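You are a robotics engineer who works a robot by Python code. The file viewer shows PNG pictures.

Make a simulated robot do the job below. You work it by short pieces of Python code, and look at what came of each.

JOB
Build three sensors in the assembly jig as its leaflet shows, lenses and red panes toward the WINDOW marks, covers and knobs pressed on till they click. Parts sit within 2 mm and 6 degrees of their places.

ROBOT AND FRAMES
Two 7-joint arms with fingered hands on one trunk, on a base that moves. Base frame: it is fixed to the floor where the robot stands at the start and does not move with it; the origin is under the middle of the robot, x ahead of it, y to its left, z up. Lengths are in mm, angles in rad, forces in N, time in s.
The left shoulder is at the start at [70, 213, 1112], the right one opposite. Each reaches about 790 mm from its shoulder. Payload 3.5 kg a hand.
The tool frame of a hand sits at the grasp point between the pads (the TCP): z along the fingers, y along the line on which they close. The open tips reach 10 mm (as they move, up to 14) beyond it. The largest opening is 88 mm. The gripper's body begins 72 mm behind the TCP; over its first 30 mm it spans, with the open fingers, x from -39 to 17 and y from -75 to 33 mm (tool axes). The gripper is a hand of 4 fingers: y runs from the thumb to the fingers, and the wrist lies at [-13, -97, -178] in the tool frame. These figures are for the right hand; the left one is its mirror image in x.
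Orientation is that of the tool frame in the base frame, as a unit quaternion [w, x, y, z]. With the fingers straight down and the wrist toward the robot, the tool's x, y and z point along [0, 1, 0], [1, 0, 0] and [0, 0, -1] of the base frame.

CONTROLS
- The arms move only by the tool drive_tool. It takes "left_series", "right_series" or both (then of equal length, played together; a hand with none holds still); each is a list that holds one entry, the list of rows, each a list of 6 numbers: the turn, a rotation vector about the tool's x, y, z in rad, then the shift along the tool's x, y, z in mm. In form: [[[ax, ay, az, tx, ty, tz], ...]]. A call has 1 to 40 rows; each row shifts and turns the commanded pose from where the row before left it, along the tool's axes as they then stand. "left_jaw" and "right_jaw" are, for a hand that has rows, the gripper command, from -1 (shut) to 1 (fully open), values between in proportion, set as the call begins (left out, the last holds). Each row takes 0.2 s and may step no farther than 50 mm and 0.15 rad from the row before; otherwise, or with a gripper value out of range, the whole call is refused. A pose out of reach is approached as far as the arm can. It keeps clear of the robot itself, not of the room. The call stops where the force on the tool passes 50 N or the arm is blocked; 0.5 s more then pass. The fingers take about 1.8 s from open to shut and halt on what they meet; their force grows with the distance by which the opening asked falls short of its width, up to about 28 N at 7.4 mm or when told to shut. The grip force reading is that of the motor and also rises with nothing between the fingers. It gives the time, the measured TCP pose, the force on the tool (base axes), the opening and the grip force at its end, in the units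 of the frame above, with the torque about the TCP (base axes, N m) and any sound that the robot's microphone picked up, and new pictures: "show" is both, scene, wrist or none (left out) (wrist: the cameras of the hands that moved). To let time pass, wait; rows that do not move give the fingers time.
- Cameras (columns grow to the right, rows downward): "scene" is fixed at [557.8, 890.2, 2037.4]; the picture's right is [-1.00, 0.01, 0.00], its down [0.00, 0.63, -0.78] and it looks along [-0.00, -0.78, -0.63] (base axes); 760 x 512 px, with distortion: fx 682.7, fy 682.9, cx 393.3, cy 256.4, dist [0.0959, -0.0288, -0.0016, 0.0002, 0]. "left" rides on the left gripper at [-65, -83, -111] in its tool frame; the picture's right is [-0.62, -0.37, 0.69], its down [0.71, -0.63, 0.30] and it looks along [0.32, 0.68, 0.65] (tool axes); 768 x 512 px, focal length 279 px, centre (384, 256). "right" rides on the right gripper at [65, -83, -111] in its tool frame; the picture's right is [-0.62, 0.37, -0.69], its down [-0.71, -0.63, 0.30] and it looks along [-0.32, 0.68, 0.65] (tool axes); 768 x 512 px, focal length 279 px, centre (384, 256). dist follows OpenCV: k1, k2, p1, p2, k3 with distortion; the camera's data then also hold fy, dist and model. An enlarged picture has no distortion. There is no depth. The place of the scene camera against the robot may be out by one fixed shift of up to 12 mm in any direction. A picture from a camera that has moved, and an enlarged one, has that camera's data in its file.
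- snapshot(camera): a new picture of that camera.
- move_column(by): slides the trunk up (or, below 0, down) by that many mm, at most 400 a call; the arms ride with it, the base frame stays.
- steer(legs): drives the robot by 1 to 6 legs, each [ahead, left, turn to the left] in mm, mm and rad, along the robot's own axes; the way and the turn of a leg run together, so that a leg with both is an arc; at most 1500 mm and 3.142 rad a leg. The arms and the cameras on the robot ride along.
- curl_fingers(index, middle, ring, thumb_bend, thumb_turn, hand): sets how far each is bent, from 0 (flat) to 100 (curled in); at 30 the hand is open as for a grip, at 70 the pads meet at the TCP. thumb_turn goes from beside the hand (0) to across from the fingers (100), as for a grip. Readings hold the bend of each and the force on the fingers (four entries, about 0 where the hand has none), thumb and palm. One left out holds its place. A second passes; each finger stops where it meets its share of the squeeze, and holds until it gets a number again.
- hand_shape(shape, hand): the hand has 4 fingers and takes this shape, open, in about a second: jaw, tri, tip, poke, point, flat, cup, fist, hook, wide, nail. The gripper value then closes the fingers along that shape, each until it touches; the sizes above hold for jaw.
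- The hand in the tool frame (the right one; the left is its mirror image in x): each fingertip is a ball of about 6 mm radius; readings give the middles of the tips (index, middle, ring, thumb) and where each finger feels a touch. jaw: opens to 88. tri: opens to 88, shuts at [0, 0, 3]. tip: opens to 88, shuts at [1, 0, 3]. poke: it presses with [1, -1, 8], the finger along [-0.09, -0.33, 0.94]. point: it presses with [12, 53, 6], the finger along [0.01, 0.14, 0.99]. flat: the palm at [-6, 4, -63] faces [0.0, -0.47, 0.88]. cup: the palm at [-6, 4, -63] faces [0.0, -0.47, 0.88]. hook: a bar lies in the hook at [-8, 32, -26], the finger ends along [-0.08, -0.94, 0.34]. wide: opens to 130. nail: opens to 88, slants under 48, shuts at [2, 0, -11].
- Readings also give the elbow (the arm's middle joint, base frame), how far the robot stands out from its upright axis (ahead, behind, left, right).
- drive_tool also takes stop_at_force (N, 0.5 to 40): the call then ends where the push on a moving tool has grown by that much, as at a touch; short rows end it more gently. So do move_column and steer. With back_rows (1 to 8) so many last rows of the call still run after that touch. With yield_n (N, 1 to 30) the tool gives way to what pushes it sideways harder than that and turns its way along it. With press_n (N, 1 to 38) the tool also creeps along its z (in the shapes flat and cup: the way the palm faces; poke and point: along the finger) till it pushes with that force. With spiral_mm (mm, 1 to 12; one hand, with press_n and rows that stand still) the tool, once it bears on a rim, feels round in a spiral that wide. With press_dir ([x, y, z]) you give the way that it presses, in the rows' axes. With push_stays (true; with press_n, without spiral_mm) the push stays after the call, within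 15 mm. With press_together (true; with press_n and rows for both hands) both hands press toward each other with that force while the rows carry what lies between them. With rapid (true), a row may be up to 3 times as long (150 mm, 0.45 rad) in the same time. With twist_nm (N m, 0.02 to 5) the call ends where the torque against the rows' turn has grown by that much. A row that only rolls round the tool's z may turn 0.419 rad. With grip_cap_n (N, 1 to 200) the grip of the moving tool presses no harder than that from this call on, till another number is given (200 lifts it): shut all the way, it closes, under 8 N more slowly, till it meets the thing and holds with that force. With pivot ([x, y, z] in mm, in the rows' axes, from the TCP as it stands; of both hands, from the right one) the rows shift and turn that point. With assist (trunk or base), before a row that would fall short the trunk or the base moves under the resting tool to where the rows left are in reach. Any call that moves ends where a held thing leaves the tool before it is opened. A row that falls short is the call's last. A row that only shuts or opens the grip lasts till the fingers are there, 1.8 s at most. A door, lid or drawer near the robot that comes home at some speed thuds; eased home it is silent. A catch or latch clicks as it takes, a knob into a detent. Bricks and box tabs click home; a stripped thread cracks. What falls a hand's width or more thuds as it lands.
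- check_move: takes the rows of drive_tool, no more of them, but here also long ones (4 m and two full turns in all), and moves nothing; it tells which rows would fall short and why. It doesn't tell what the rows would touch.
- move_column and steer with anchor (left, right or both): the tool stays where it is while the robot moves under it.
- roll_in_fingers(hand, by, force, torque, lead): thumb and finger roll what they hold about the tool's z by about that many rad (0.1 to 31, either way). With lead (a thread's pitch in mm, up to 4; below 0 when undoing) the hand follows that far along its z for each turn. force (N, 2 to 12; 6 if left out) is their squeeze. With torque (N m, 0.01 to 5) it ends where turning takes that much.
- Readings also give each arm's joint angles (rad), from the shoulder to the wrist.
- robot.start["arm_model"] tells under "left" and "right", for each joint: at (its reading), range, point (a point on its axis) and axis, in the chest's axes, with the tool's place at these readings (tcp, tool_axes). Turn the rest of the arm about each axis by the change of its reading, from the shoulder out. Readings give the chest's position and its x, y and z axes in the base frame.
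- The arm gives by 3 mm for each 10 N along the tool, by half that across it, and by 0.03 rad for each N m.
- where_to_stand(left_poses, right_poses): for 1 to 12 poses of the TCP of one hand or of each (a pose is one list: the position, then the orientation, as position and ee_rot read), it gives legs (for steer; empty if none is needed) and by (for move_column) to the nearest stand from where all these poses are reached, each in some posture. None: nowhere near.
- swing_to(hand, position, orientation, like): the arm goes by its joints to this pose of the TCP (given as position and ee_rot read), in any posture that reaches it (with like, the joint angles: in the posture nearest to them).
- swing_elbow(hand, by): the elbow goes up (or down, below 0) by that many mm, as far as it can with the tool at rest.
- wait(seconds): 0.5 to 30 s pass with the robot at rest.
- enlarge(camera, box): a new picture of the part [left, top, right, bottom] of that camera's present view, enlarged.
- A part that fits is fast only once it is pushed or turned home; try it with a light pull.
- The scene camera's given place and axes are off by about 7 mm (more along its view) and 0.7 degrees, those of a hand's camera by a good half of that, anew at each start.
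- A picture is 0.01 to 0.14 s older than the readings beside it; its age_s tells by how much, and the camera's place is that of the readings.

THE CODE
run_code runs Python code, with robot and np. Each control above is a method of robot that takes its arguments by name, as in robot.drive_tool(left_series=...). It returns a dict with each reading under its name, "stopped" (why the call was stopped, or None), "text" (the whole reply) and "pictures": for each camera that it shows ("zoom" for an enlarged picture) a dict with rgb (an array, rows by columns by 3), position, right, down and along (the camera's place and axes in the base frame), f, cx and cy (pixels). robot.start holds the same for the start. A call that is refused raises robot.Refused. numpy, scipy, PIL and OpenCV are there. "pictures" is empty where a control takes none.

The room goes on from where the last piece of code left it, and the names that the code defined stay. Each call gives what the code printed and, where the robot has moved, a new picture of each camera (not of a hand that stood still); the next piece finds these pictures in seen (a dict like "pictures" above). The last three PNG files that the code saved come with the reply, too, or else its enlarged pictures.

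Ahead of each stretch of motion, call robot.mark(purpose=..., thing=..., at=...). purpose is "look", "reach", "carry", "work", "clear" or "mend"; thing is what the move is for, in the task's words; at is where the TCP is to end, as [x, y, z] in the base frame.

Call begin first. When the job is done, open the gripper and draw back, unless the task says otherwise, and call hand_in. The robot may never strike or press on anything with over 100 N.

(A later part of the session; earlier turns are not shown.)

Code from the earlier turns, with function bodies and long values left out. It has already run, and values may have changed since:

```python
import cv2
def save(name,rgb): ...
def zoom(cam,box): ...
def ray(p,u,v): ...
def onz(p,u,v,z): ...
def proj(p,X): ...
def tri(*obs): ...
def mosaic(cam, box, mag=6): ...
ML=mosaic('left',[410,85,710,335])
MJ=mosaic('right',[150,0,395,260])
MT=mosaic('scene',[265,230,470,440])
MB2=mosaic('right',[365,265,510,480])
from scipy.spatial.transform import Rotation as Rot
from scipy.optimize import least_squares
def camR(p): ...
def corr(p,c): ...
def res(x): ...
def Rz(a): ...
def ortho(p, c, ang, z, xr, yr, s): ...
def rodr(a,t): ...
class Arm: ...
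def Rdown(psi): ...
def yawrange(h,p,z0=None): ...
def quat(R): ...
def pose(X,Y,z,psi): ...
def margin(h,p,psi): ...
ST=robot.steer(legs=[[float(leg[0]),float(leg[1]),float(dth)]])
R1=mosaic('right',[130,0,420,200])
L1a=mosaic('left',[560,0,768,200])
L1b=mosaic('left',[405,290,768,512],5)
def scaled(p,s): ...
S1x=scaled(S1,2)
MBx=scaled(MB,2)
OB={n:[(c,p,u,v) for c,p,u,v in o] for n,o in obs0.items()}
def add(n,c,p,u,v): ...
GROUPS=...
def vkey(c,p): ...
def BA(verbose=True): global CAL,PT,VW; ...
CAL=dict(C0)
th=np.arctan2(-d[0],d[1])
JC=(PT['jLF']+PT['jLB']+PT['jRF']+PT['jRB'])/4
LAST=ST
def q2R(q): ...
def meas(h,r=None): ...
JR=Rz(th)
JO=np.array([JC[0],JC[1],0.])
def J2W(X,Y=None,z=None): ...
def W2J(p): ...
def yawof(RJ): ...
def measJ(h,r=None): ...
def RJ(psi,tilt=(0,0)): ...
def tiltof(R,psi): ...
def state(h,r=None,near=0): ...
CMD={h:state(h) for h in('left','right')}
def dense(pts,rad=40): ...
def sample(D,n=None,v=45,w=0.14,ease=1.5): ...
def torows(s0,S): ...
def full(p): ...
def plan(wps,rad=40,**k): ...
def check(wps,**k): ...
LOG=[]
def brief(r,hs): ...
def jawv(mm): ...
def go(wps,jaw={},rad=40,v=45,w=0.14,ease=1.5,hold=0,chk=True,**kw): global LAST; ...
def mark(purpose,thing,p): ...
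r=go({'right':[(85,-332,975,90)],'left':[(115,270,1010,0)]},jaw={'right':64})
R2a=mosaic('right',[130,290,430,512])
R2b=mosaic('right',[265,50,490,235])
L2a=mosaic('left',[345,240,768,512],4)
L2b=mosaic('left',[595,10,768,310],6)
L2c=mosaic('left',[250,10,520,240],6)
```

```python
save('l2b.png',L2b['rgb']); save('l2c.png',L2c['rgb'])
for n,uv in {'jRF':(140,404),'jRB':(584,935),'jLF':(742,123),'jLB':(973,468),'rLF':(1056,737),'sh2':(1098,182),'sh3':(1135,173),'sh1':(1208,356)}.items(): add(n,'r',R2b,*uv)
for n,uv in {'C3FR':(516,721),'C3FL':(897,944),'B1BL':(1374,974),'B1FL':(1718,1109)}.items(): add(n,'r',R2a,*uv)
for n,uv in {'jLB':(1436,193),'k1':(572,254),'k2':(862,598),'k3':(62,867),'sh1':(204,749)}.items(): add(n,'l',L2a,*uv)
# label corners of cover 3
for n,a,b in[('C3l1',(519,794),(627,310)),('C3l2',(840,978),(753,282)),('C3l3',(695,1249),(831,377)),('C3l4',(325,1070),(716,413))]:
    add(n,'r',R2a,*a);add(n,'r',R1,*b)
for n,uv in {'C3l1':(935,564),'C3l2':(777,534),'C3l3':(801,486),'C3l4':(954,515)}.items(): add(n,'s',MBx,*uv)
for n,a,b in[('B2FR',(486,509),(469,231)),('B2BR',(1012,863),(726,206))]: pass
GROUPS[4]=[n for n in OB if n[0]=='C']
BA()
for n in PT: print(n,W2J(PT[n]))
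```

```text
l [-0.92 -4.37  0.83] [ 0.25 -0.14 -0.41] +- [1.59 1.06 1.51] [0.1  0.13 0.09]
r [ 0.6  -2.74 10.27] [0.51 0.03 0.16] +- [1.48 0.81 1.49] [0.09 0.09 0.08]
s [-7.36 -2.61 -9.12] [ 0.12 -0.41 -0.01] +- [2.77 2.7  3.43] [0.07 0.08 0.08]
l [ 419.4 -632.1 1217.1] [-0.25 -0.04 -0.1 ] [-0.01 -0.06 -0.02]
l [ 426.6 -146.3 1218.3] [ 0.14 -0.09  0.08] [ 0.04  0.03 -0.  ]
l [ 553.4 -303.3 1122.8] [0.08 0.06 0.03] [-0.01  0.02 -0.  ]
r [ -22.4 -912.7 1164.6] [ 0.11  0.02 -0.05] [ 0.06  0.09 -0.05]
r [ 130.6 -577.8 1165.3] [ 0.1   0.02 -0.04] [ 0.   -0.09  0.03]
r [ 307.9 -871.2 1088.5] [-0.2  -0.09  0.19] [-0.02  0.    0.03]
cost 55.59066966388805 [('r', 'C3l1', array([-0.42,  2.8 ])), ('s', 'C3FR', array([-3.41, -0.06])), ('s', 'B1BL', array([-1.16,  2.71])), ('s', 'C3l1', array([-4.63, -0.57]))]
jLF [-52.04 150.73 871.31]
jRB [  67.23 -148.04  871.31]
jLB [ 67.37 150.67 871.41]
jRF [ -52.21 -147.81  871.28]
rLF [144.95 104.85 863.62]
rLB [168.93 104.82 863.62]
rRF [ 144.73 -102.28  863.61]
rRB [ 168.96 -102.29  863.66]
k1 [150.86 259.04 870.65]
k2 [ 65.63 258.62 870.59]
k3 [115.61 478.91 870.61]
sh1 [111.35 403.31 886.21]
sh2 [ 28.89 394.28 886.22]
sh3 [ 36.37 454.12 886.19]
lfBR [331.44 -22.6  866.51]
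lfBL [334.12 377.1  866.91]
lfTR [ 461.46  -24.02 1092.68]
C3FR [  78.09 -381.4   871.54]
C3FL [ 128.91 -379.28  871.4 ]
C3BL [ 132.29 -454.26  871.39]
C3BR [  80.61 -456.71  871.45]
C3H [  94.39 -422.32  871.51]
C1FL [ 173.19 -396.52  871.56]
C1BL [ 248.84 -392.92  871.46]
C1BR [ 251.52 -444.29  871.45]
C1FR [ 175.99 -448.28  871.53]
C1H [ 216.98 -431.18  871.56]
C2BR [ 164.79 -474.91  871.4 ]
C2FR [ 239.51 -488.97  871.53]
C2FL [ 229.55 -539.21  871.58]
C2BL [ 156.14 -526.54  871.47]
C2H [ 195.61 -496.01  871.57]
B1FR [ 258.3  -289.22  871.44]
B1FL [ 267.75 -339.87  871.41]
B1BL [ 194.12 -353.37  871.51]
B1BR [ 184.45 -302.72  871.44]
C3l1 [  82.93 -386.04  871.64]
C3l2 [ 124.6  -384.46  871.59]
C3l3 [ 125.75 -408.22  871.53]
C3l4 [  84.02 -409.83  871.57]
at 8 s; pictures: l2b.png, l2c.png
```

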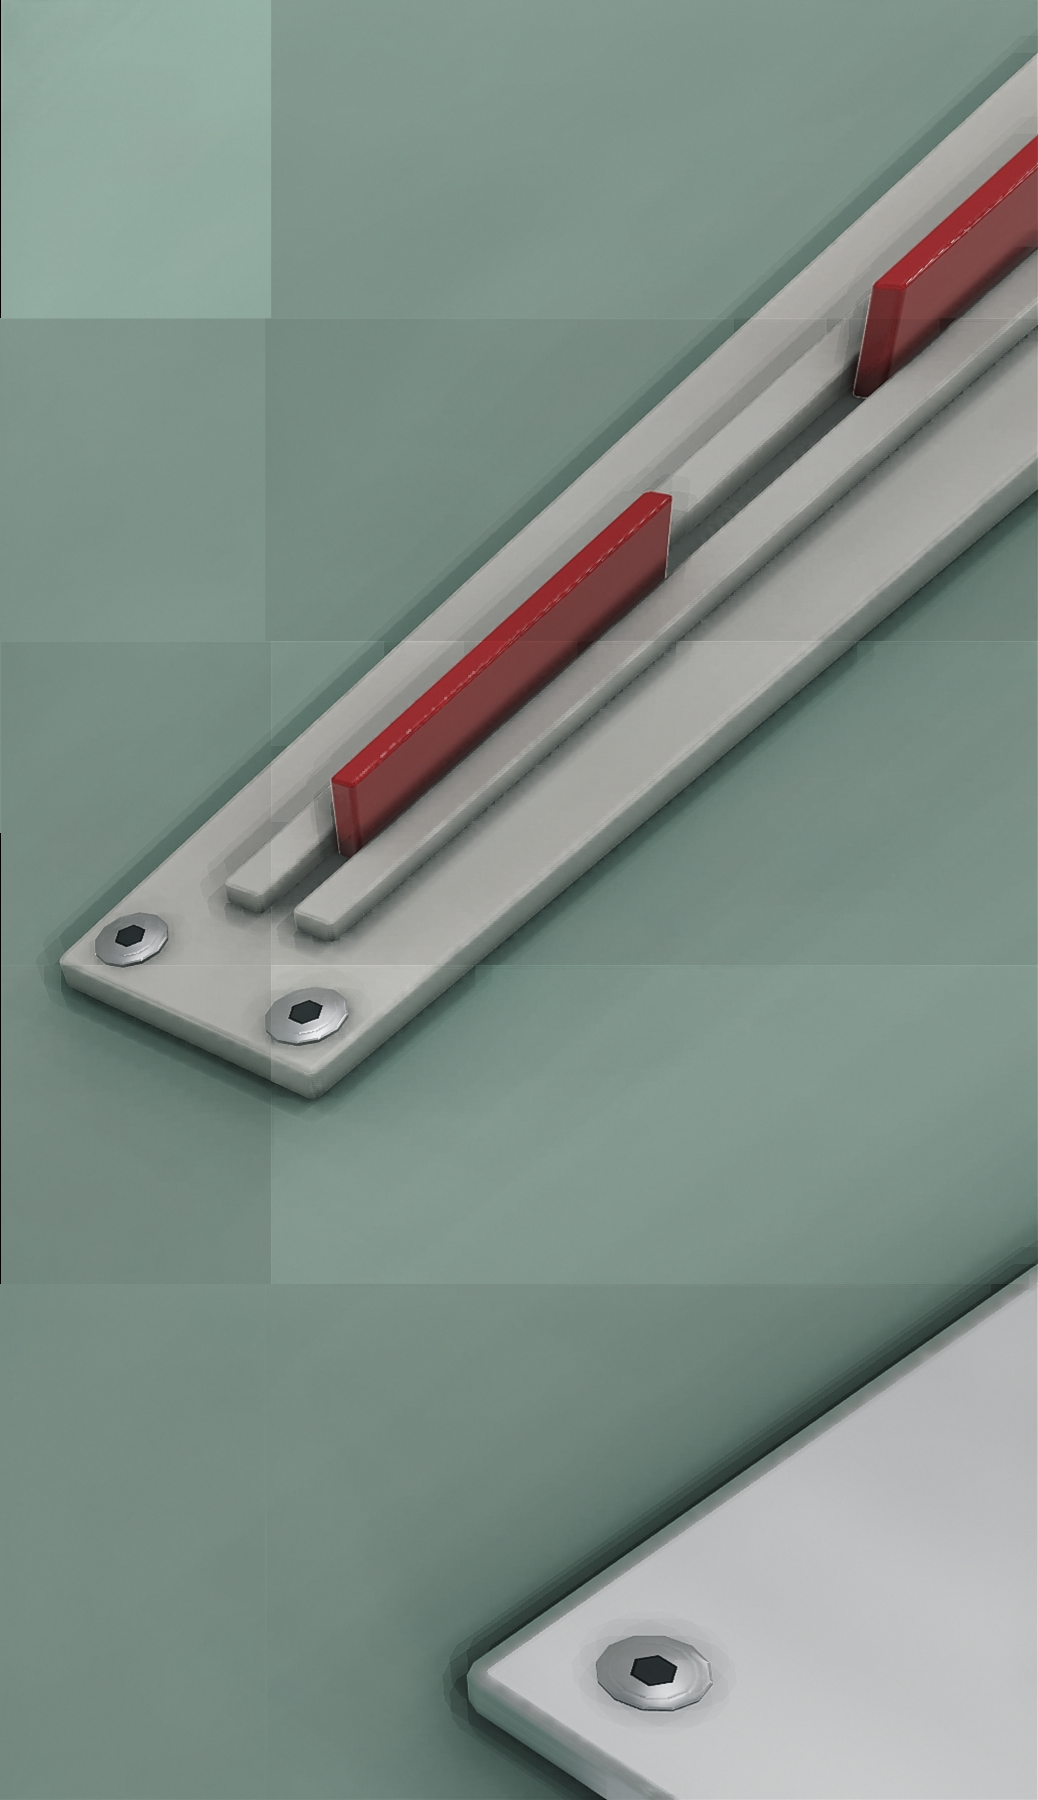

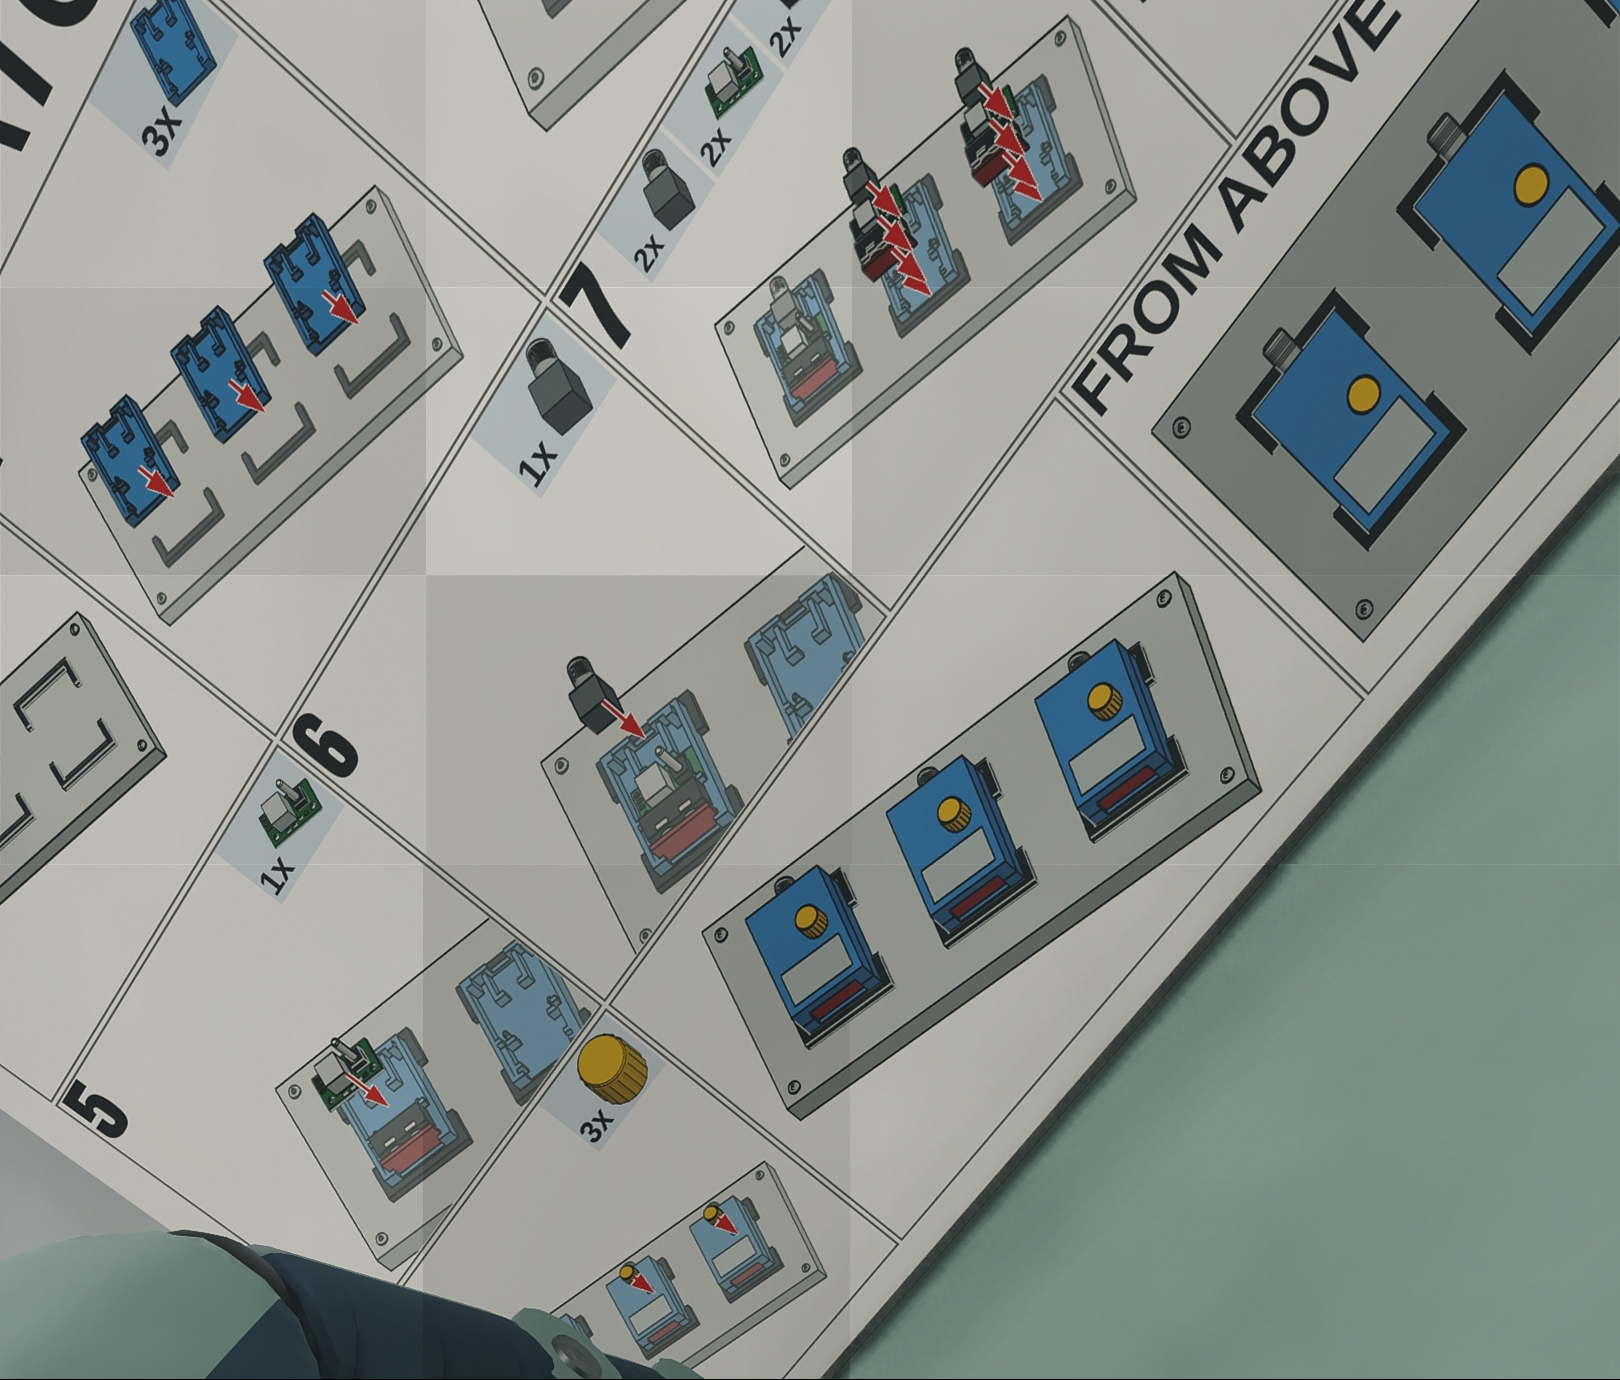

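```python
for n,uv in {'jLB':(654,1670),'rLB':(130,936),'rLF':(305,1012)}.items(): add(n,'l',L2b,*uv)
OB['C3l1']=[o for o in OB['C3l1'] if o[0]!='s']; OB['C3FR']=[o for o in OB['C3FR'] if o[0]!='s']
DIST=[]
def BA(verbose=True):
    global CAL,PT,VW
    names=[n for n in OB if len(OB[n])>1]
    views=sorted({vkey(o[0],o[1]) for n in names for o in OB[n] if o[0]!='s'})
    X0=np.array([tri(*[(corr(o[1],CAL[o[0]]),o[2],o[3]) for o in OB[n]])[0] for n in names])
    pics={}
    for i,n in enumerate(names):
        for c,p,u,v in OB[n]: pics.setdefault(id(p),(c,p,[]))[2].append((i,u+.5,v+.5))
    nv=len(views); ix={n:i for i,n in enumerate(names)}
    def res(x,det=False):
        C={'l':x[0:6],'r':x[6:12],'s':x[12:18]};Vv=x[18:18+6*nv].reshape(-1,6);X=x[18+6*nv:].reshape(-1,3);r=[];D=[]
        for c,p,L in pics.values():
            L=np.array(L);cc=C[c]+(Vv[views.index(vkey(c,p))] if c!='s' else 0)
            e=proj(corr(p,cc),X[L[:,0].astype(int)])-L[:,1:]
            sg=np.array([0.8 if names[int(i)][0] in 'jr' else 1.6 for i in L[:,0]])
            r+=list((e/sg[:,None]).ravel())
            if det: D+=[(c,names[int(i)],ee) for i,ee in zip(L[:,0],e) if np.abs(ee).max()>2.5]
        if det: return D
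        for c in 'lr': r+=list(C[c][:3]/[3,3,8])+list(C[c][3:]/0.006)
        r+=list(C['s'][:3]/[8,8,14])+list(C['s'][3:]/0.009)
        r+=list((Vv/np.array([.35,.35,.35,.0015,.0015,.0015])).ravel())
        for g in GROUPS:
            z=np.array([X[ix[n],2] for n in g if n in names]); r+=list((z-z.mean())/0.15)
        for a,b,d in DIST: r.append((np.linalg.norm(X[ix[a]]-X[ix[b]])-d)/0.1)
        return np.array(r)
    s=least_squares(res,np.r_[CAL['l'],CAL['r'],CAL['s'],np.zeros(6*nv),X0.ravel()],x_scale='jac',loss='soft_l1',f_scale=2,max_nfev=30)
    CAL={'l':s.x[0:6],'r':s.x[6:12],'s':s.x[12:18]};VW=dict(zip(views,s.x[18:18+6*nv].reshape(-1,6)));PT=dict(zip(names,s.x[18+6*nv:].reshape(-1,3)))
    cov=np.sqrt(np.diag(np.linalg.inv(s.jac.T@s.jac)))
    if verbose:
        for i,c in enumerate('lrs'): print(c,CAL[c][:3],np.degrees(CAL[c][3:]),'+-',cov[6*i:6*i+3],np.degrees(cov[6*i+3:6*i+6]))
        for v in VW: print(v[0],np.array(v[1:]),VW[v][:3],np.degrees(VW[v][3:]))
        print('cost',s.cost,res(s.x,True))
BA()
for n in PT:
    if n[0] in 'jrk' or n[:2]=='C1': print(n,W2J(PT[n]))
def cal(c,p): return corr(p,CAL[c[0]]+VW.get(vkey(c[0],p),0))
def tipview(h,box):
    m=mosaic(h,box,4); p,R=meas(h); im=m['rgb'].copy()
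    for t in LAST[h+'_fingertips']:
        for cam,col in((m,(255,0,0)),(cal(h,m),(0,255,0))):
            P=p+R@np.array(t); uv=proj(cam,P); rr=6*m['f']/((P-cam['position'])@cam['along'])
            cv2.circle(im,tuple(int(round(x)) for x in uv),int(round(rr)),col,1,cv2.LINE_AA)
    return im
save('a.png',np.hstack([tipview('right',[295,225,465,450]),tipview('left',[305,225,475,450])]))
```

```text
l [ 0.59 -3.56  2.6 ] [ 0.25 -0.16 -0.39] +- [1.95 1.13 2.  ] [0.1  0.14 0.09]
r [-0.57 -1.91 12.24] [ 0.54 -0.03  0.18] +- [1.92 0.97 1.92] [0.09 0.08 0.08]
s [-9.04 -1.63 -9.17] [ 0.08 -0.37 -0.06] +- [2.84 2.9  3.4 ] [0.06 0.08 0.08]
l [ 419.4 -632.1 1217.1] [-0.28 -0.04 -0.19] [-0.02 -0.06 -0.03]
l [ 426.6 -146.3 1218.3] [ 0.14 -0.1   0.02] [ 0.02  0.02 -0.04]
l [ 553.4 -303.3 1122.8] [0.14 0.1  0.17] [0.01 0.03 0.06]
r [ -22.4 -912.7 1164.6] [ 0.08 -0.01 -0.02] [ 0.06  0.07 -0.04]
r [ 130.6 -577.8 1165.3] [ 0.05  0.02 -0.12] [ 0.01 -0.08  0.03]
r [ 307.9 -871.2 1088.5] [-0.14 -0.03  0.16] [-0.04  0.01  0.02]
cost 32.22448936984206 [('r', 'C3l1', array([-0.19,  2.84])), ('s', 'B1BL', array([-1.24,  2.64]))]
jLF [-51.85 151.13 868.9 ]
jRB [  67.45 -147.77  868.88]
jLB [ 67.52 151.13 869.03]
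jRF [ -51.94 -147.62  868.88]
rLF [145.32 105.3  861.11]
rLB [169.26 105.31 861.14]
rRF [ 144.97 -101.94  861.12]
rRB [ 169.19 -101.94  861.2 ]
k1 [151.19 259.48 868.03]
k2 [ 65.9  259.06 867.99]
k3 [116.06 479.54 868.  ]
C1FL [ 173.44 -396.25  869.09]
C1BL [ 249.05 -392.6   869.02]
C1BR [ 251.7  -443.97  869.01]
C1FR [ 176.2  -448.04  869.07]
C1H [ 217.19 -430.89  869.08]
at 8 s; pictures: a.png
```

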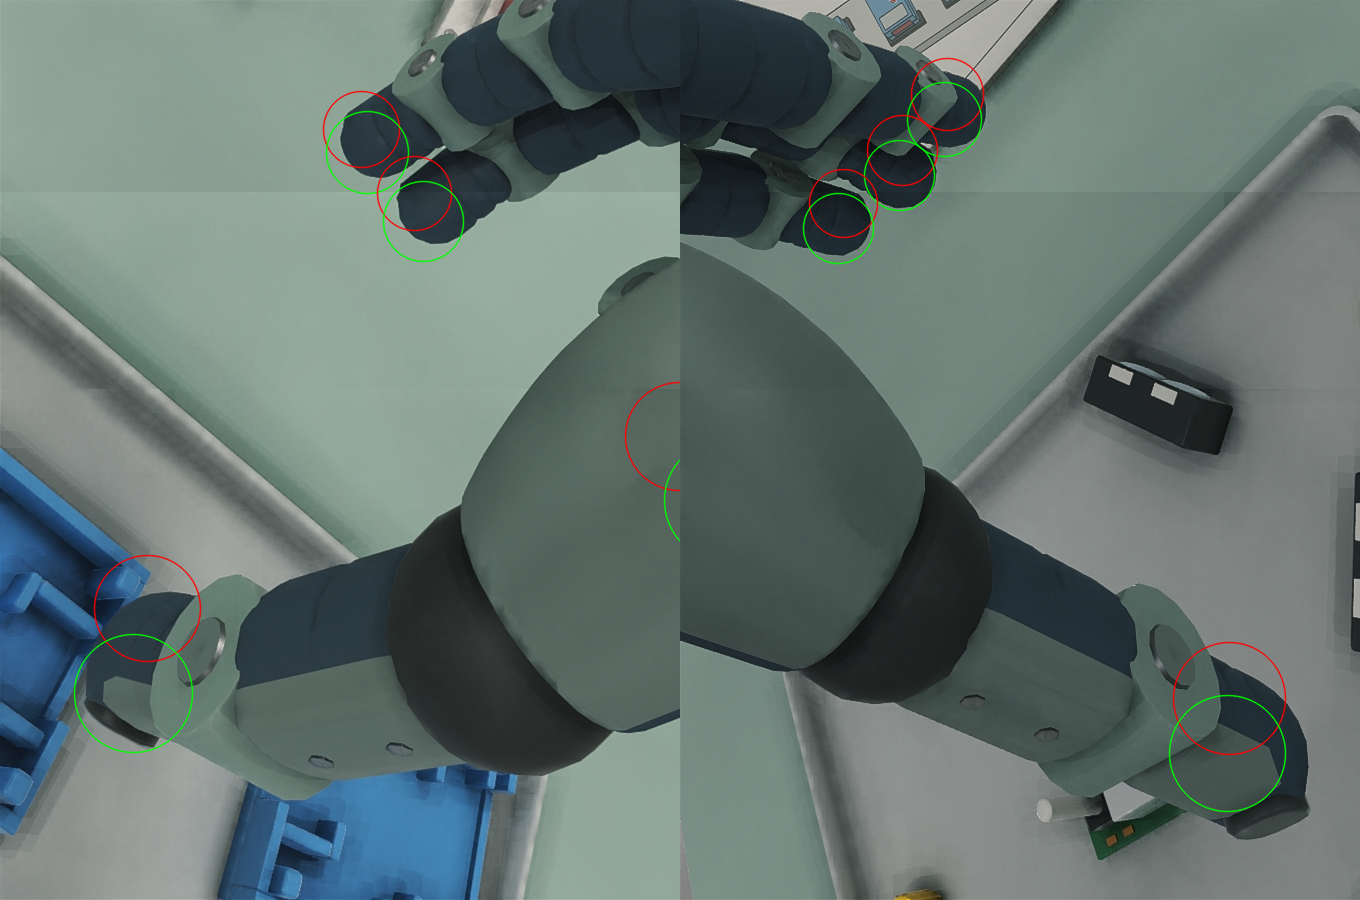

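```python
def reframe():
    global JR,JO,th,JC
    W={h:(J2W(CMD[h][:3]),CMD[h][3]+np.degrees(th)) for h in CMD}
    d=PT['jLF']+PT['jLB']-PT['jRF']-PT['jRB']; th=np.arctan2(-d[0],d[1]); JC=(PT['jLF']+PT['jLB']+PT['jRF']+PT['jRB'])/4
    JR=Rz(th);JO=np.array([JC[0],JC[1],0.])
    for h in CMD: CMD[h][:3]=W2J(W[h][0]); CMD[h][3]=W[h][1]-np.degrees(th)
    print(np.degrees(th),JC,CMD)
reframe()
def pz(c,p,u,v,z): return W2J(onz(cal(c,p),u+.5,v+.5,z))
ZT=869.0
cs=np.array([pz('r',R2a,*uv,ZT) for uv in[(803,128),(486,509),(1012,863),(1216,470)]]);print(cs,cs.mean(0))
a=(cs[2]+cs[3]-cs[0]-cs[1]);a=np.degrees(np.arctan2(a[1],a[0]));print(a)
def oview(c,p,pose,z,xr,yr,s,grid=5,gain=1.3):
    o=ortho(cal(c,p),J2W(pose[0],pose[1],0),th+np.radians(pose[2]),z,xr,yr,s); o=np.clip(o*gain,0,255).astype(np.uint8); g=o.copy()
    if grid:
        for X in range(int(np.ceil(xr[0]/grid)*grid),int(xr[1]),grid):
            y=int(round((xr[1]-X)*s)); cv2.line(g,(0,y),(o.shape[1],y),(255,255,0),1); cv2.putText(o,str(X),(2,y-2),0,.4,(255,255,0))
        for Y in range(int(np.ceil(yr[0]/grid)*grid),int(yr[1]),grid):
            x=int(round((yr[1]-Y)*s)); cv2.line(g,(x,0),(x,o.shape[0]),(255,255,0),1); cv2.putText(o,str(Y),(x+2,12),0,.4,(255,255,0))
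        o=cv2.addWeighted(o,.7,g,.3,0)
    return o
B2=np.r_[cs.mean(0)[:2],a]
c1=np.array([W2J(PT['B1'+k]) for k in('FL','FR','BR','BL')]);a=(c1[2]+c1[3]-c1[0]-c1[1]);B1=np.r_[c1.mean(0)[:2],np.degrees(np.arctan2(a[1],a[0]))];print(B1,B2)
save('a.png',np.hstack([oview('r',R2a,B2,ZT,(-45,45),(-32,32),13),oview('l',L1a,B1,ZT,(-45,45),(-32,32),13)]))
```

```text
-22.33709785064074 [ 455.3  -483.67  868.92] {'left': array([ 107.13,  268.31, 1010.  ,    0.02,    0.  ,    0.  ]), 'right': array([  77.29, -333.7 ,  975.  ,   90.02,    0.  ,    0.  ])}
[[  53.41 -318.29  869.  ]
 [  54.45 -369.58  869.  ]
 [ 129.5  -368.18  869.  ]
 [ 128.44 -317.01  869.  ]] [  91.45 -343.27  869.  ]
1.02479904237503
[ 218.66 -322.64 -169.59] [  91.45 -343.27    1.02]
at 8 s; pictures: a.png
```

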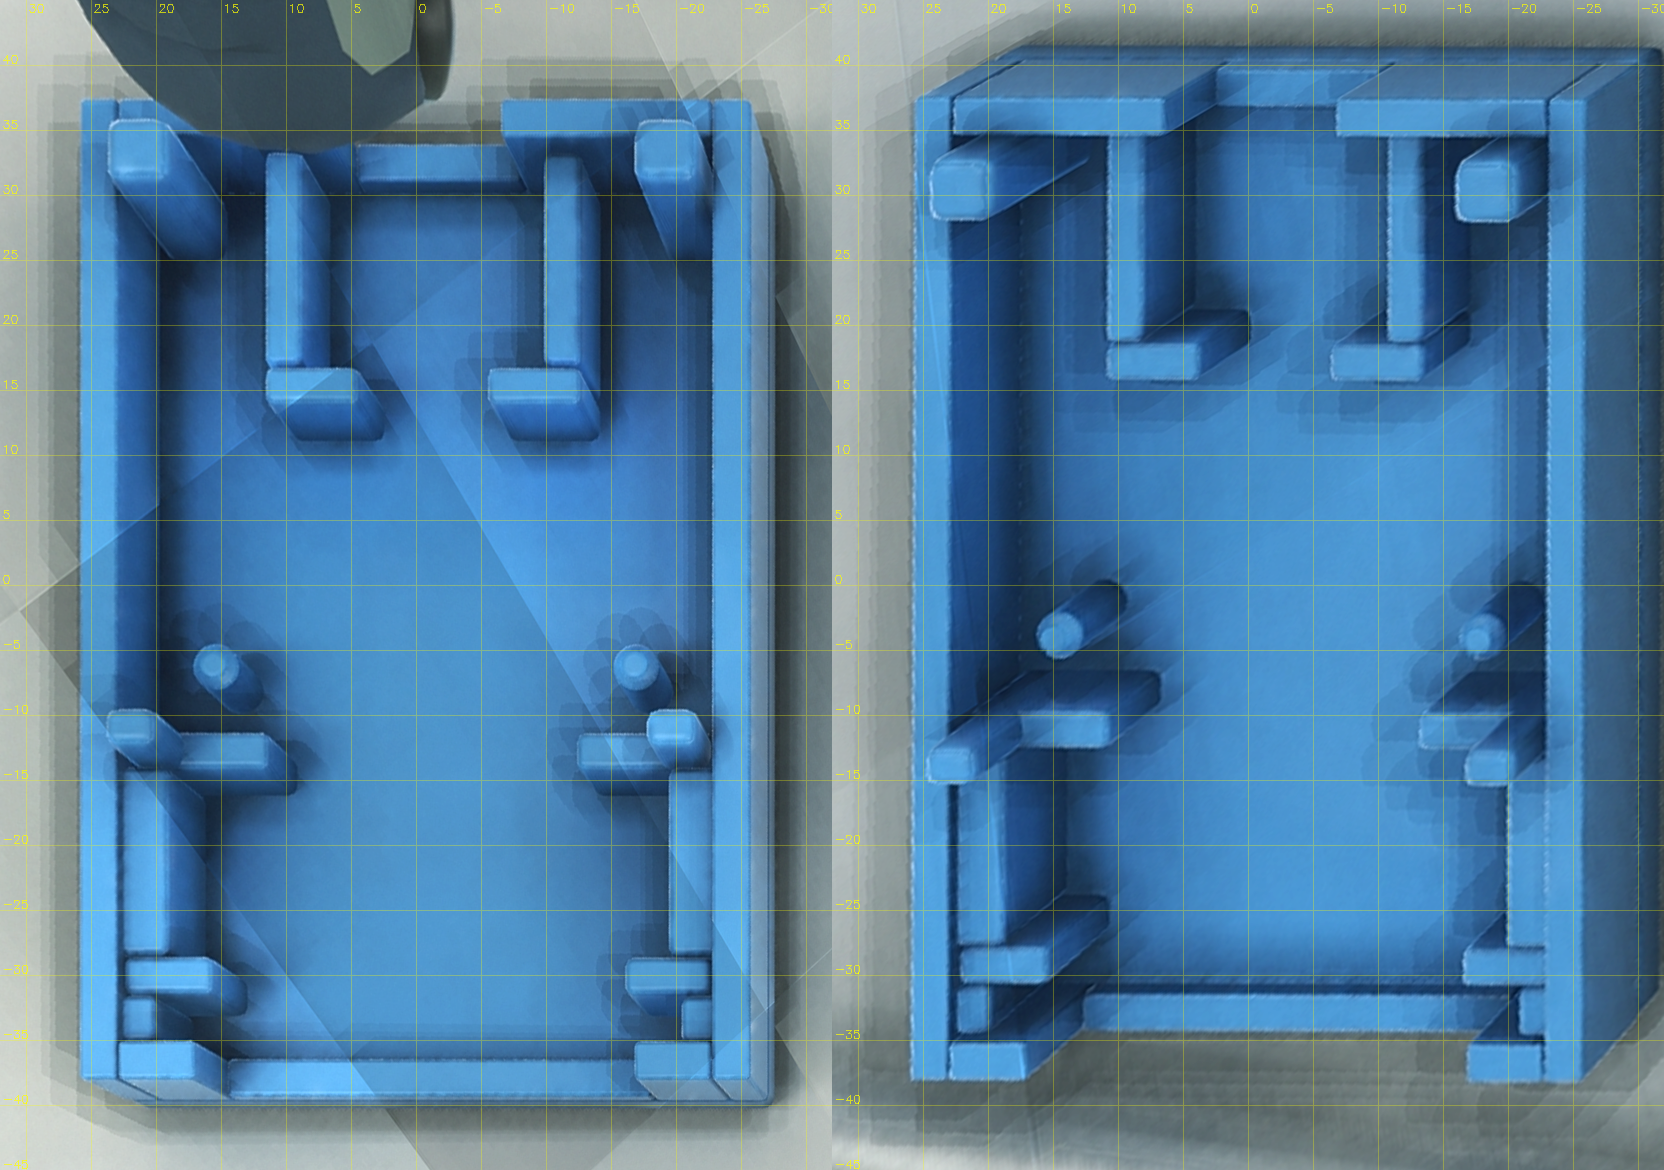

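```python
ZJ=JC[2]-1.5
save('a.png',np.hstack([oview('r',R2b,(0,-100,0),ZJ+4,(-55,55),(-40,40),7),oview('l',L1b,(0,-100,0),ZJ+4,(-55,55),(-40,40),7),oview('r',MJ,(0,-100,0),ZJ+4,(-55,55),(-40,40),7)]))
save('b.png',np.hstack([oview('l',L1a,(0,0,0),ZT,(165,275),(-400,-270),6,10),oview('r',R2a,(0,0,0),ZT,(40,150),(-400,-270),6,10)]))
```

```text
at 8 s; pictures: a.png, b.png
```

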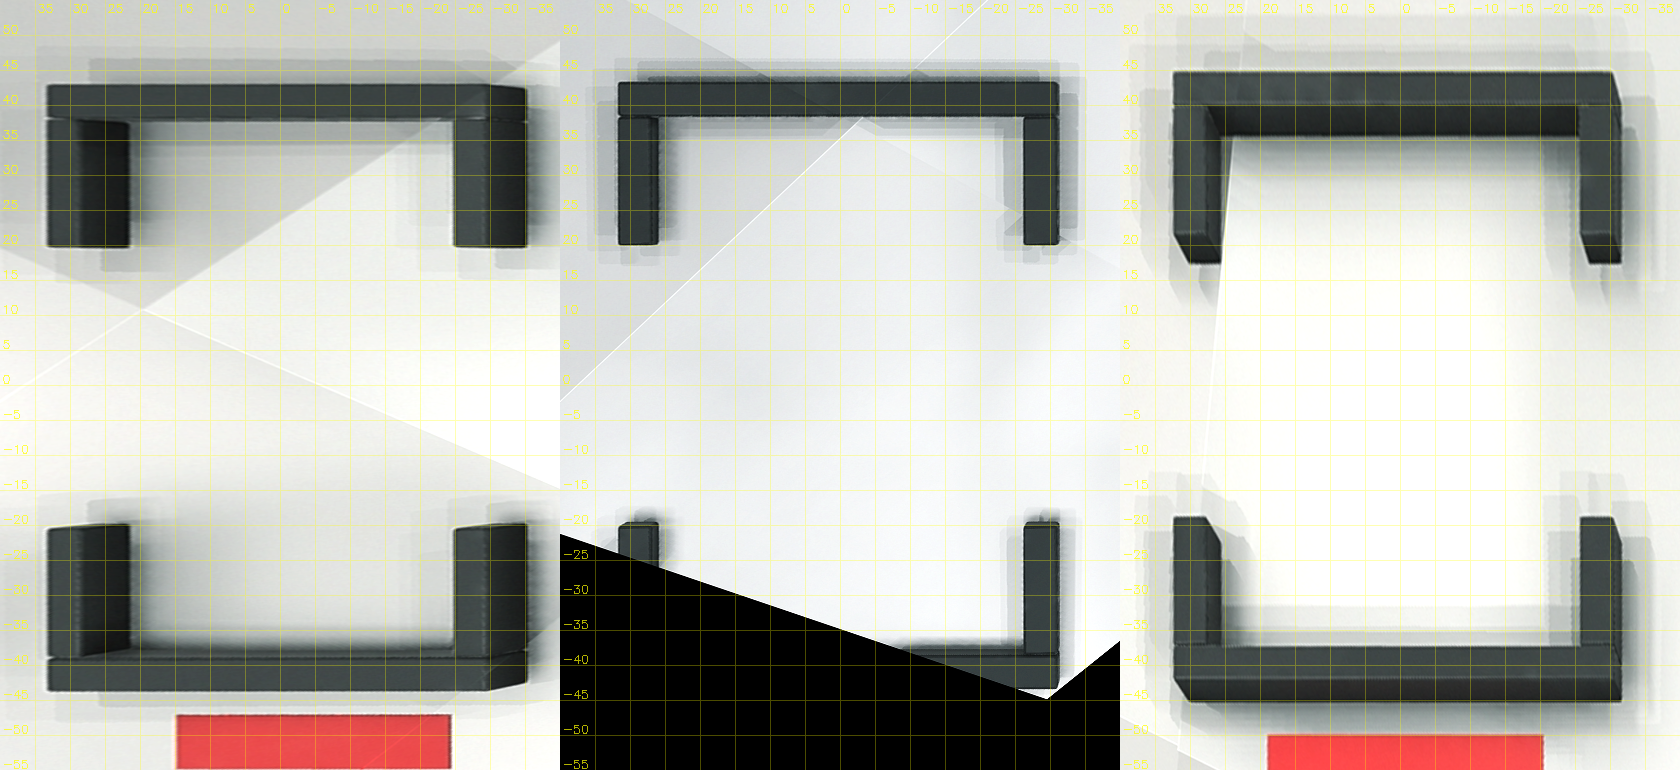

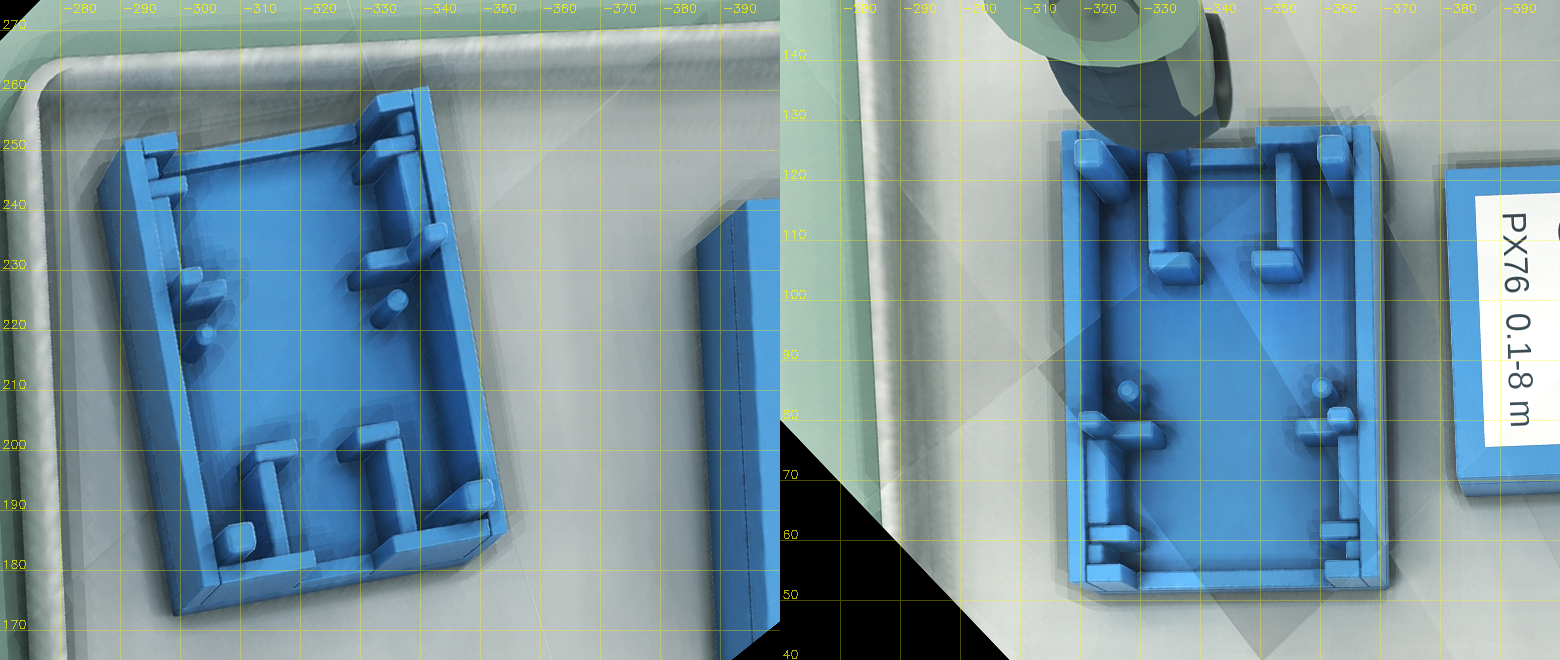

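```python
from scipy.ndimage import map_coordinates
def mosaic(cam,box,mag=6):
    base=robot.snapshot(camera=cam)['pictures'][cam]
    H,W=base['rgb'].shape[:2]; tw,th_=W/mag,H/mag; f=base['f']*mag
    l,t,r,b=[int(round(v)) for v in box]; l=max(l,0);t=max(t,0);r=min(r,W);b=min(b,H)
    out=np.zeros((int((b-t)*mag),int((r-l)*mag),3),np.float32); ws=np.zeros(out.shape[:2],np.float32)
    P=dict(position=base['position'],right=base['right'],down=base['down'],along=base['along'],f=f,cx=(base['cx']-l)*mag,cy=(base['cy']-t)*mag)
    def grid(a,b_,w,M):
        if b_-a<=w-4: return [min(max(0,(a+b_-w)/2),M-w)]
        return np.clip(np.linspace(a-2,b_+2-w,int(np.ceil((b_-a+4-w)/(w*.85)))+1),0,M-w)
    for y in grid(t,b,th_,H):
        for x in grid(l,r,tw,W):
            x=int(round(x));y=int(y); z=zoom(cam,[x,y,min(W,x+int(round(tw))),min(H,y+int(th_))]); s=f/z['f']
            im=z['rgb'].astype(np.float32)
            g=base['rgb'][y:y+int(th_),x:x+int(tw)].reshape(-1,3).mean()/im.mean()
            M=np.array([[s,0,P['cx']-s*z['cx']+(s-1)*.5],[0,s,P['cy']-s*z['cy']+(s-1)*.5]])
            hh,ww=im.shape[:2]; wt=np.minimum.outer(np.minimum(np.arange(hh),np.arange(hh)[::-1]),np.minimum(np.arange(ww),np.arange(ww)[::-1])).clip(0,40).astype(np.float32)**2+1e-3
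            w=cv2.warpAffine(im*g,M,(out.shape[1],out.shape[0]),flags=cv2.INTER_CUBIC,borderMode=cv2.BORDER_REPLICATE); m=cv2.warpAffine(wt,M,(out.shape[1],out.shape[0]))
            out+=w*m[...,None]; ws+=m
    P['rgb']=np.clip(out/np.maximum(ws,1e-6)[...,None],0,255).astype(np.uint8); P['cam']=cam
    if cam!='scene': P['tool']=measJ(cam); P['tips']=np.array(LAST[cam+'_fingertips'])
    return P
for p_,c_ in((R2a,'right'),(R2b,'right'),(R1,'right'),(MJ,'right'),(MB2,'right'),(L1a,'left'),(L1b,'left'),(L2a,'left'),(L2b,'left'),(ML,'left'),(MT,'scene'),(MBx,'scene'),(S1x,'scene')): p_['cam']=c_
def camJ(p):
    q=cal(p['cam'],p); return W2J(q['position']),JR.T@camR(q)
def pj(p,X,cj=None):
    o,R=cj or camJ(p); d=(np.asarray(X,float)-o)@R
    return np.stack([p['cx']+p['f']*d[...,0]/d[...,2]-.5,p['cy']+p['f']*d[...,1]/d[...,2]-.5],-1)
def view(cam,ctr,half,mag=6):
    b=robot.snapshot(camera=cam)['pictures'][cam]; b=dict(b); b['cam']=cam
    pts=np.array([np.array(ctr[:3],float)+np.array(half)*[i,j,k] for i in(-1,1) for j in(-1,1) for k in(-1,1)]); uv=pj(b,pts)
    return mosaic(cam,[*uv.min(0),*uv.max(0)],mag)
def PR(ps): return Rot.from_euler('ZYX',[ps[3],ps[5] if len(ps)>5 else 0,ps[4] if len(ps)>4 else 0],degrees=True).as_matrix()
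def box(x0,x1,y0,y1,z0,z1): return np.array([[min(x0,x1),min(y0,y1),min(z0,z1)],[max(x0,x1),max(y0,y1),max(z0,z1)]],float)
def boxedges(b,bev=0.0,which='tvb'):
    (x0,y0,z0),(x1,y1,z1)=b[0]+bev,b[1]-bev; c=[(x0,y0),(x1,y0),(x1,y1),(x0,y1)];E=[]
    for i in range(4):
        a,d=c[i],c[(i+1)%4]
        if 't' in which: E.append(((*a,z1),(*d,z1)))
        if 'b' in which: E.append(((*a,z0),(*d,z0)))
        if 'v' in which: E.append(((*a,z0),(*a,z1)))
    return E
def circ(x,y,z,r,n=16): 
    a=np.linspace(0,2*np.pi,n+1); P=np.c_[x+r*np.cos(a),y+r*np.sin(a),np.full(n+1,z)]*1.0; k=1/np.cos(np.pi/n)*.5+.5
    P[:,:2]=[x,y]+(P[:,:2]-[x,y])*k
    return [(tuple(P[i]),tuple(P[i+1])) for i in range(n)]
class Model:
    def __init__(s,solids,edges,step=0.8):
        s.solids=np.array(solids);P=[];T=[]
        for a,b in edges:
            a=np.array(a,float);b=np.array(b,float);L=np.linalg.norm(b-a);n=max(1,int(L/step))
            for t in (np.arange(n)+.5)/n: P.append(a+(b-a)*t);T.append((b-a)/L)
        s.P=np.array(P);s.T=np.array(T)
def hits(m,ps,X,o,shrink=0.35):
    R=PR(ps);x=(X-ps[:3])@R;d=(o-ps[:3])@R-x;d=np.where(np.abs(d)<1e-9,1e-9,d);h=np.zeros(len(X),bool)
    for b in m.solids:
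        t0=(b[0]+shrink-x)/d;t1=(b[1]-shrink-x)/d;a=np.minimum(t0,t1).max(1);c=np.maximum(t0,t1).min(1);h|=(c>np.maximum(a,0))&(a<1)
    return h
def fingerhits(p,X,o):
    h=np.zeros(len(X),bool)
    if 'tips' not in p: return h
    t,R=p['tool'];d=X-o;L=np.linalg.norm(d,axis=1);d=d/L[:,None];sx=1 if p['cam']=='right' else -1
    for i,tip in enumerate(p['tips']):
        if i==3: ch=[(tip,7.5),(np.r_[tip[0]*.7,tip[1]*.62-17,tip[2]-16],10),(np.r_[-2*sx,tip[1]*.3-34,-42],12),(np.array([-3*sx,-42,-62]),18)]
        else: ch=[(tip,7.5),(np.r_[tip[0],tip[1]*.7+16,tip[2]-16],9),(np.r_[tip[0],tip[1]*.3+34,-42],10)] if tip[2]>-20 else []
        for (a,ra),(b,rb) in zip(ch[:-1],ch[1:]):
            for k in np.linspace(0,1,6):
                c=t+R@(a+(b-a)*k)-o;s=d@c;h|=(np.linalg.norm(c-d*s[:,None],axis=1)<ra+(rb-ra)*k)&(s<L+4)
    return h
def fit(pics,m,ps0,free=(0,1,3),occ=(),search=3.0,prior=None,quiet=False):
    if isinstance(pics,dict): pics=[pics]
    ps=full(np.array(ps0,float)); free=list(free); D=[]
    for p in pics:
        if 'g' not in p:
            im=cv2.GaussianBlur(np.sqrt(p['rgb'].astype(np.float32)+10),(0,0),1.0); p['g']=(cv2.Sobel(im,cv2.CV_32F,1,0)/8,cv2.Sobel(im,cv2.CV_32F,0,1)/8)
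        D.append((p,camJ(p)))
    def samples(p,cj,ps):
        R=PR(ps);X=m.P@R.T+ps[:3];ok=~hits(m,ps,X,cj[0])&~fingerhits(p,X,cj[0])
        for mm,pp in occ: ok&=~hits(mm,full(np.array(pp,float)),X,cj[0],-0.3)
        uv=pj(p,X,cj);H,W=p['rgb'].shape[:2];ok&=(uv[:,0]>4)&(uv[:,0]<W-5)&(uv[:,1]>4)&(uv[:,1]<H-5)
        t=pj(p,X+m.T@R.T*.1,cj)-uv;t/=np.linalg.norm(t,axis=1)[:,None]+1e-12
        return ok,uv,np.c_[-t[:,1],t[:,0]],p['f']/np.linalg.norm(ps[:3]-cj[0])
    def gr(p,uv,n):
        u=uv[...,0].astype(np.float32);v=uv[...,1].astype(np.float32)
        gx=cv2.remap(p['g'][0],u,v,cv2.INTER_LINEAR);gy=cv2.remap(p['g'][1],u,v,cv2.INTER_LINEAR)
        return np.linalg.norm(gx*n[:,None,0:1]+gy*n[:,None,1:2],axis=-1)
    if search:
        S=[samples(p,cj,ps) for p,cj in D];best=(-1,None);g=np.arange(-search,search+.01,.2);G=np.array([(a,b,0) for a in g for b in g])
        for dy in (np.arange(-search,search+.01,.6) if 3 in free else [0]):
            q=ps.copy();q[3]+=dy;sc=0
            for (p,cj),(ok,uv,n,k) in zip(D,S):
                i=np.where(ok)[0][::max(1,ok.sum()//300)]
                if len(i): X=(m.P[i]@PR(q).T+q[:3])[:,None]+G[None]; sc=sc+np.sqrt(gr(p,pj(p,X,cj),n[i])).sum(0)
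            j=np.argmax(sc)
            if sc[j]>best[0]: q[:3]+=G[j];best=(sc[j],q)
        ps=best[1]
    ref=full(np.array(ps0,float))
    for rng in(.9,.6,.45,.35):
        M=[]
        for p,cj in D:
            ok,uv,n,k=samples(p,cj,ps);i=np.where(ok)[0]
            if not len(i): continue
            s=np.arange(-max(rng*k,2.5),max(rng*k,2.5)+.01,.25);g=gr(p,uv[i][:,None]+n[i][:,None]*s[None,:,None],n[i])
            j=np.argmax(g,1);pk=g[np.arange(len(i)),j];good=(j>0)&(j<len(s)-1)&(pk>.06)
            M.append((p,cj,i[good],uv[i][good]+n[i][good]*s[j[good],None],n[i][good],np.minimum(pk[good],.6)**.7/.6**.7,k,len(i)))
        def res(x):
            q=ps.copy();q[free]=x;R=PR(q)
            r=[((pj(p,m.P[i]@R.T+q[:3],cj)-tg)*n).sum(1)*w/k for p,cj,i,tg,n,w,k,_ in M]
            if prior: r.append(np.array([(q[a]-ref[a])/sg*.5 for a,sg in prior.items()]))
            return np.concatenate(r)
        if free: s_=least_squares(res,ps[free],loss='cauchy',f_scale=.15);ps[free]=s_.x
    r=res(ps[free])
    if not quiet: print('fit',ps,'n',[(len(a[2]),a[7]) for a in M],'mad %.3f'%np.median(np.abs(r)))
    return ps
def draw(p,items,gain=1.25,sc=1,tips=False):
    im=np.clip(p['rgb']*gain,0,255).astype(np.uint8);im=cv2.resize(im,None,fx=sc,fy=sc,interpolation=cv2.INTER_CUBIC) if sc!=1 else im;cj=camJ(p)
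    for k,(m,ps) in enumerate(items):
        ps=full(np.array(ps,float));X=m.P@PR(ps).T+ps[:3];ok=~fingerhits(p,X,cj[0])
        for mm,pp in items: ok&=~hits(mm,full(np.array(pp,float)),X,cj[0])
        for u,v in (pj(p,X[ok],cj)+.5)*sc-.5: cv2.circle(im,(int(round(u*16)),int(round(v*16))),16,[(255,255,0),(0,255,0),(255,0,255),(255,120,0)][k%4],-1,cv2.LINE_AA,4)
    if tips:
        t,R=p['tool']
        for tip in p['tips']:
            P=t+R@tip;u,v=(pj(p,P,cj)+.5)*sc;cv2.circle(im,(int(u),int(v)),int(6*sc*p['f']/((P-cj[0])@cj[1][:,2])),(255,0,0),1,cv2.LINE_AA)
    return im
HB=11.5;FL=3.0
def mkbase():
    S=[box(-38,38,-26,26,0,FL)];E=[];b=.15
    for s in(1,-1):
        S+=[box(-38,38,s*23,s*26,0,HB),box(35,38,s*6.7,s*26,0,HB),box(-38,-35,s*17,s*26,0,HB)]
        E+=[((-38,s*(26-b),HB-b),(38,s*(26-b),HB-b)),((-35,s*(23+b),HB-b),(35,s*(23+b),HB-b)),((-38,s*(26-b),b),(38,s*(26-b),b))]
        E+=[((38-b,s*6.7,HB-b),(38-b,s*26,HB-b)),((35+b,s*6.7,HB-b),(35+b,s*23,HB-b)),((-38+b,s*17,HB-b),(-38+b,s*26,HB-b)),((-35-b,s*17,HB-b),(-35-b,s*23,HB-b))]
        E+=[((x*(38-b),s*(26-b),0),(x*(38-b),s*(26-b),HB)) for x in(1,-1)]+[((s*(38-b),-26,b),(s*(38-b),26,b))]
        I=[box(29.6,34.4,s*17.8,s*22.6,FL,HB+3.5),box(-13.6,-10.8,s*18.8,s*22.6,FL,HB+3.5),box(15.2,17.8,s*5.2,s*12,FL,HB-2.2),box(17.8,35,s*9.3,s*12,FL,HB-2.2),box(-31,-28.3,s*16.4,s*23,FL,HB-2.2),box(-28.3,-13.3,s*19.7,s*23,FL,HB-2.2),box(-13.3,-10.7,s*12.2,s*20,FL,HB-2.2)]
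        S+=I+[box(-6.6,-3.4,s*14.9,s*18.1,FL,HB-3.3)]
        for i in I: E+=boxedges(i,b,'t')
        E+=circ(-5,s*16.5,HB-3,1.6,8)
    return Model(S,E)
BASE=mkbase()
def mknest(h=5):
    S=[];E=[]
    for s in(1,-1):
        S+=[box(s*38.5,s*43.5,-31.5,31.5,0,h),box(s*20,s*43.5,26.5,31.5,0,h),box(s*20,s*43.5,-26.5,-31.5,0,h)]
        b=.12;pl=[(20+b,26.5+b),(20+b,31.5-b),(43.5-b,31.5-b),(43.5-b,-31.5+b),(20+b,-31.5+b),(20+b,-26.5-b),(38.5+b,-26.5-b),(38.5+b,26.5+b)]
        for i in range(8):
            a,c=pl[i],pl[(i+1)%8]
            for z in(b,h-b): E.append(((s*a[0],a[1],z),(s*c[0],c[1],z)))
    return Model(S,E)
NEST=mknest()
pB2=fit(R2a,BASE,[B2[0],B2[1],ZT-HB,B2[2]],free=(0,1,2,3))
pB1=fit([L1a],BASE,[B1[0],B1[1],ZT-HB,B1[2]],free=(0,1,2,3))
for Y in(100,0,-100):
    n=fit([R2b,L1b,MJ,S1x],NEST,[0,Y,867.6,0],free=(0,1,2,3),search=1.5)
save('a.png',draw(R2a,[(BASE,pB2)])[80:900,420:1260]); save('b.png',draw(R2b,[(NEST,n)])[300:860,220:740])
```

```text
fit [  91.66 -343.08  857.06    1.01    0.      0.  ] n [(729, 1050)] mad 0.068
fit [ 219.76 -323.38  856.   -169.81    0.      0.  ] n [(780, 1019)] mad 0.131
fit [  0.06  99.78 867.94  -0.07   0.     0.  ] n [(677, 754), (269, 319), (722, 770), (750, 770)] mad 0.243
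fit [  0.07   0.03 867.86  -0.05   0.     0.  ] n [(670, 758), (387, 462), (698, 770), (752, 769)] mad 0.218
fit [  0.12 -99.65 867.82   0.03   0.     0.  ] n [(620, 763), (466, 624), (697, 772), (747, 769)] mad 0.174
at 8 s; pictures: a.png, b.png
```

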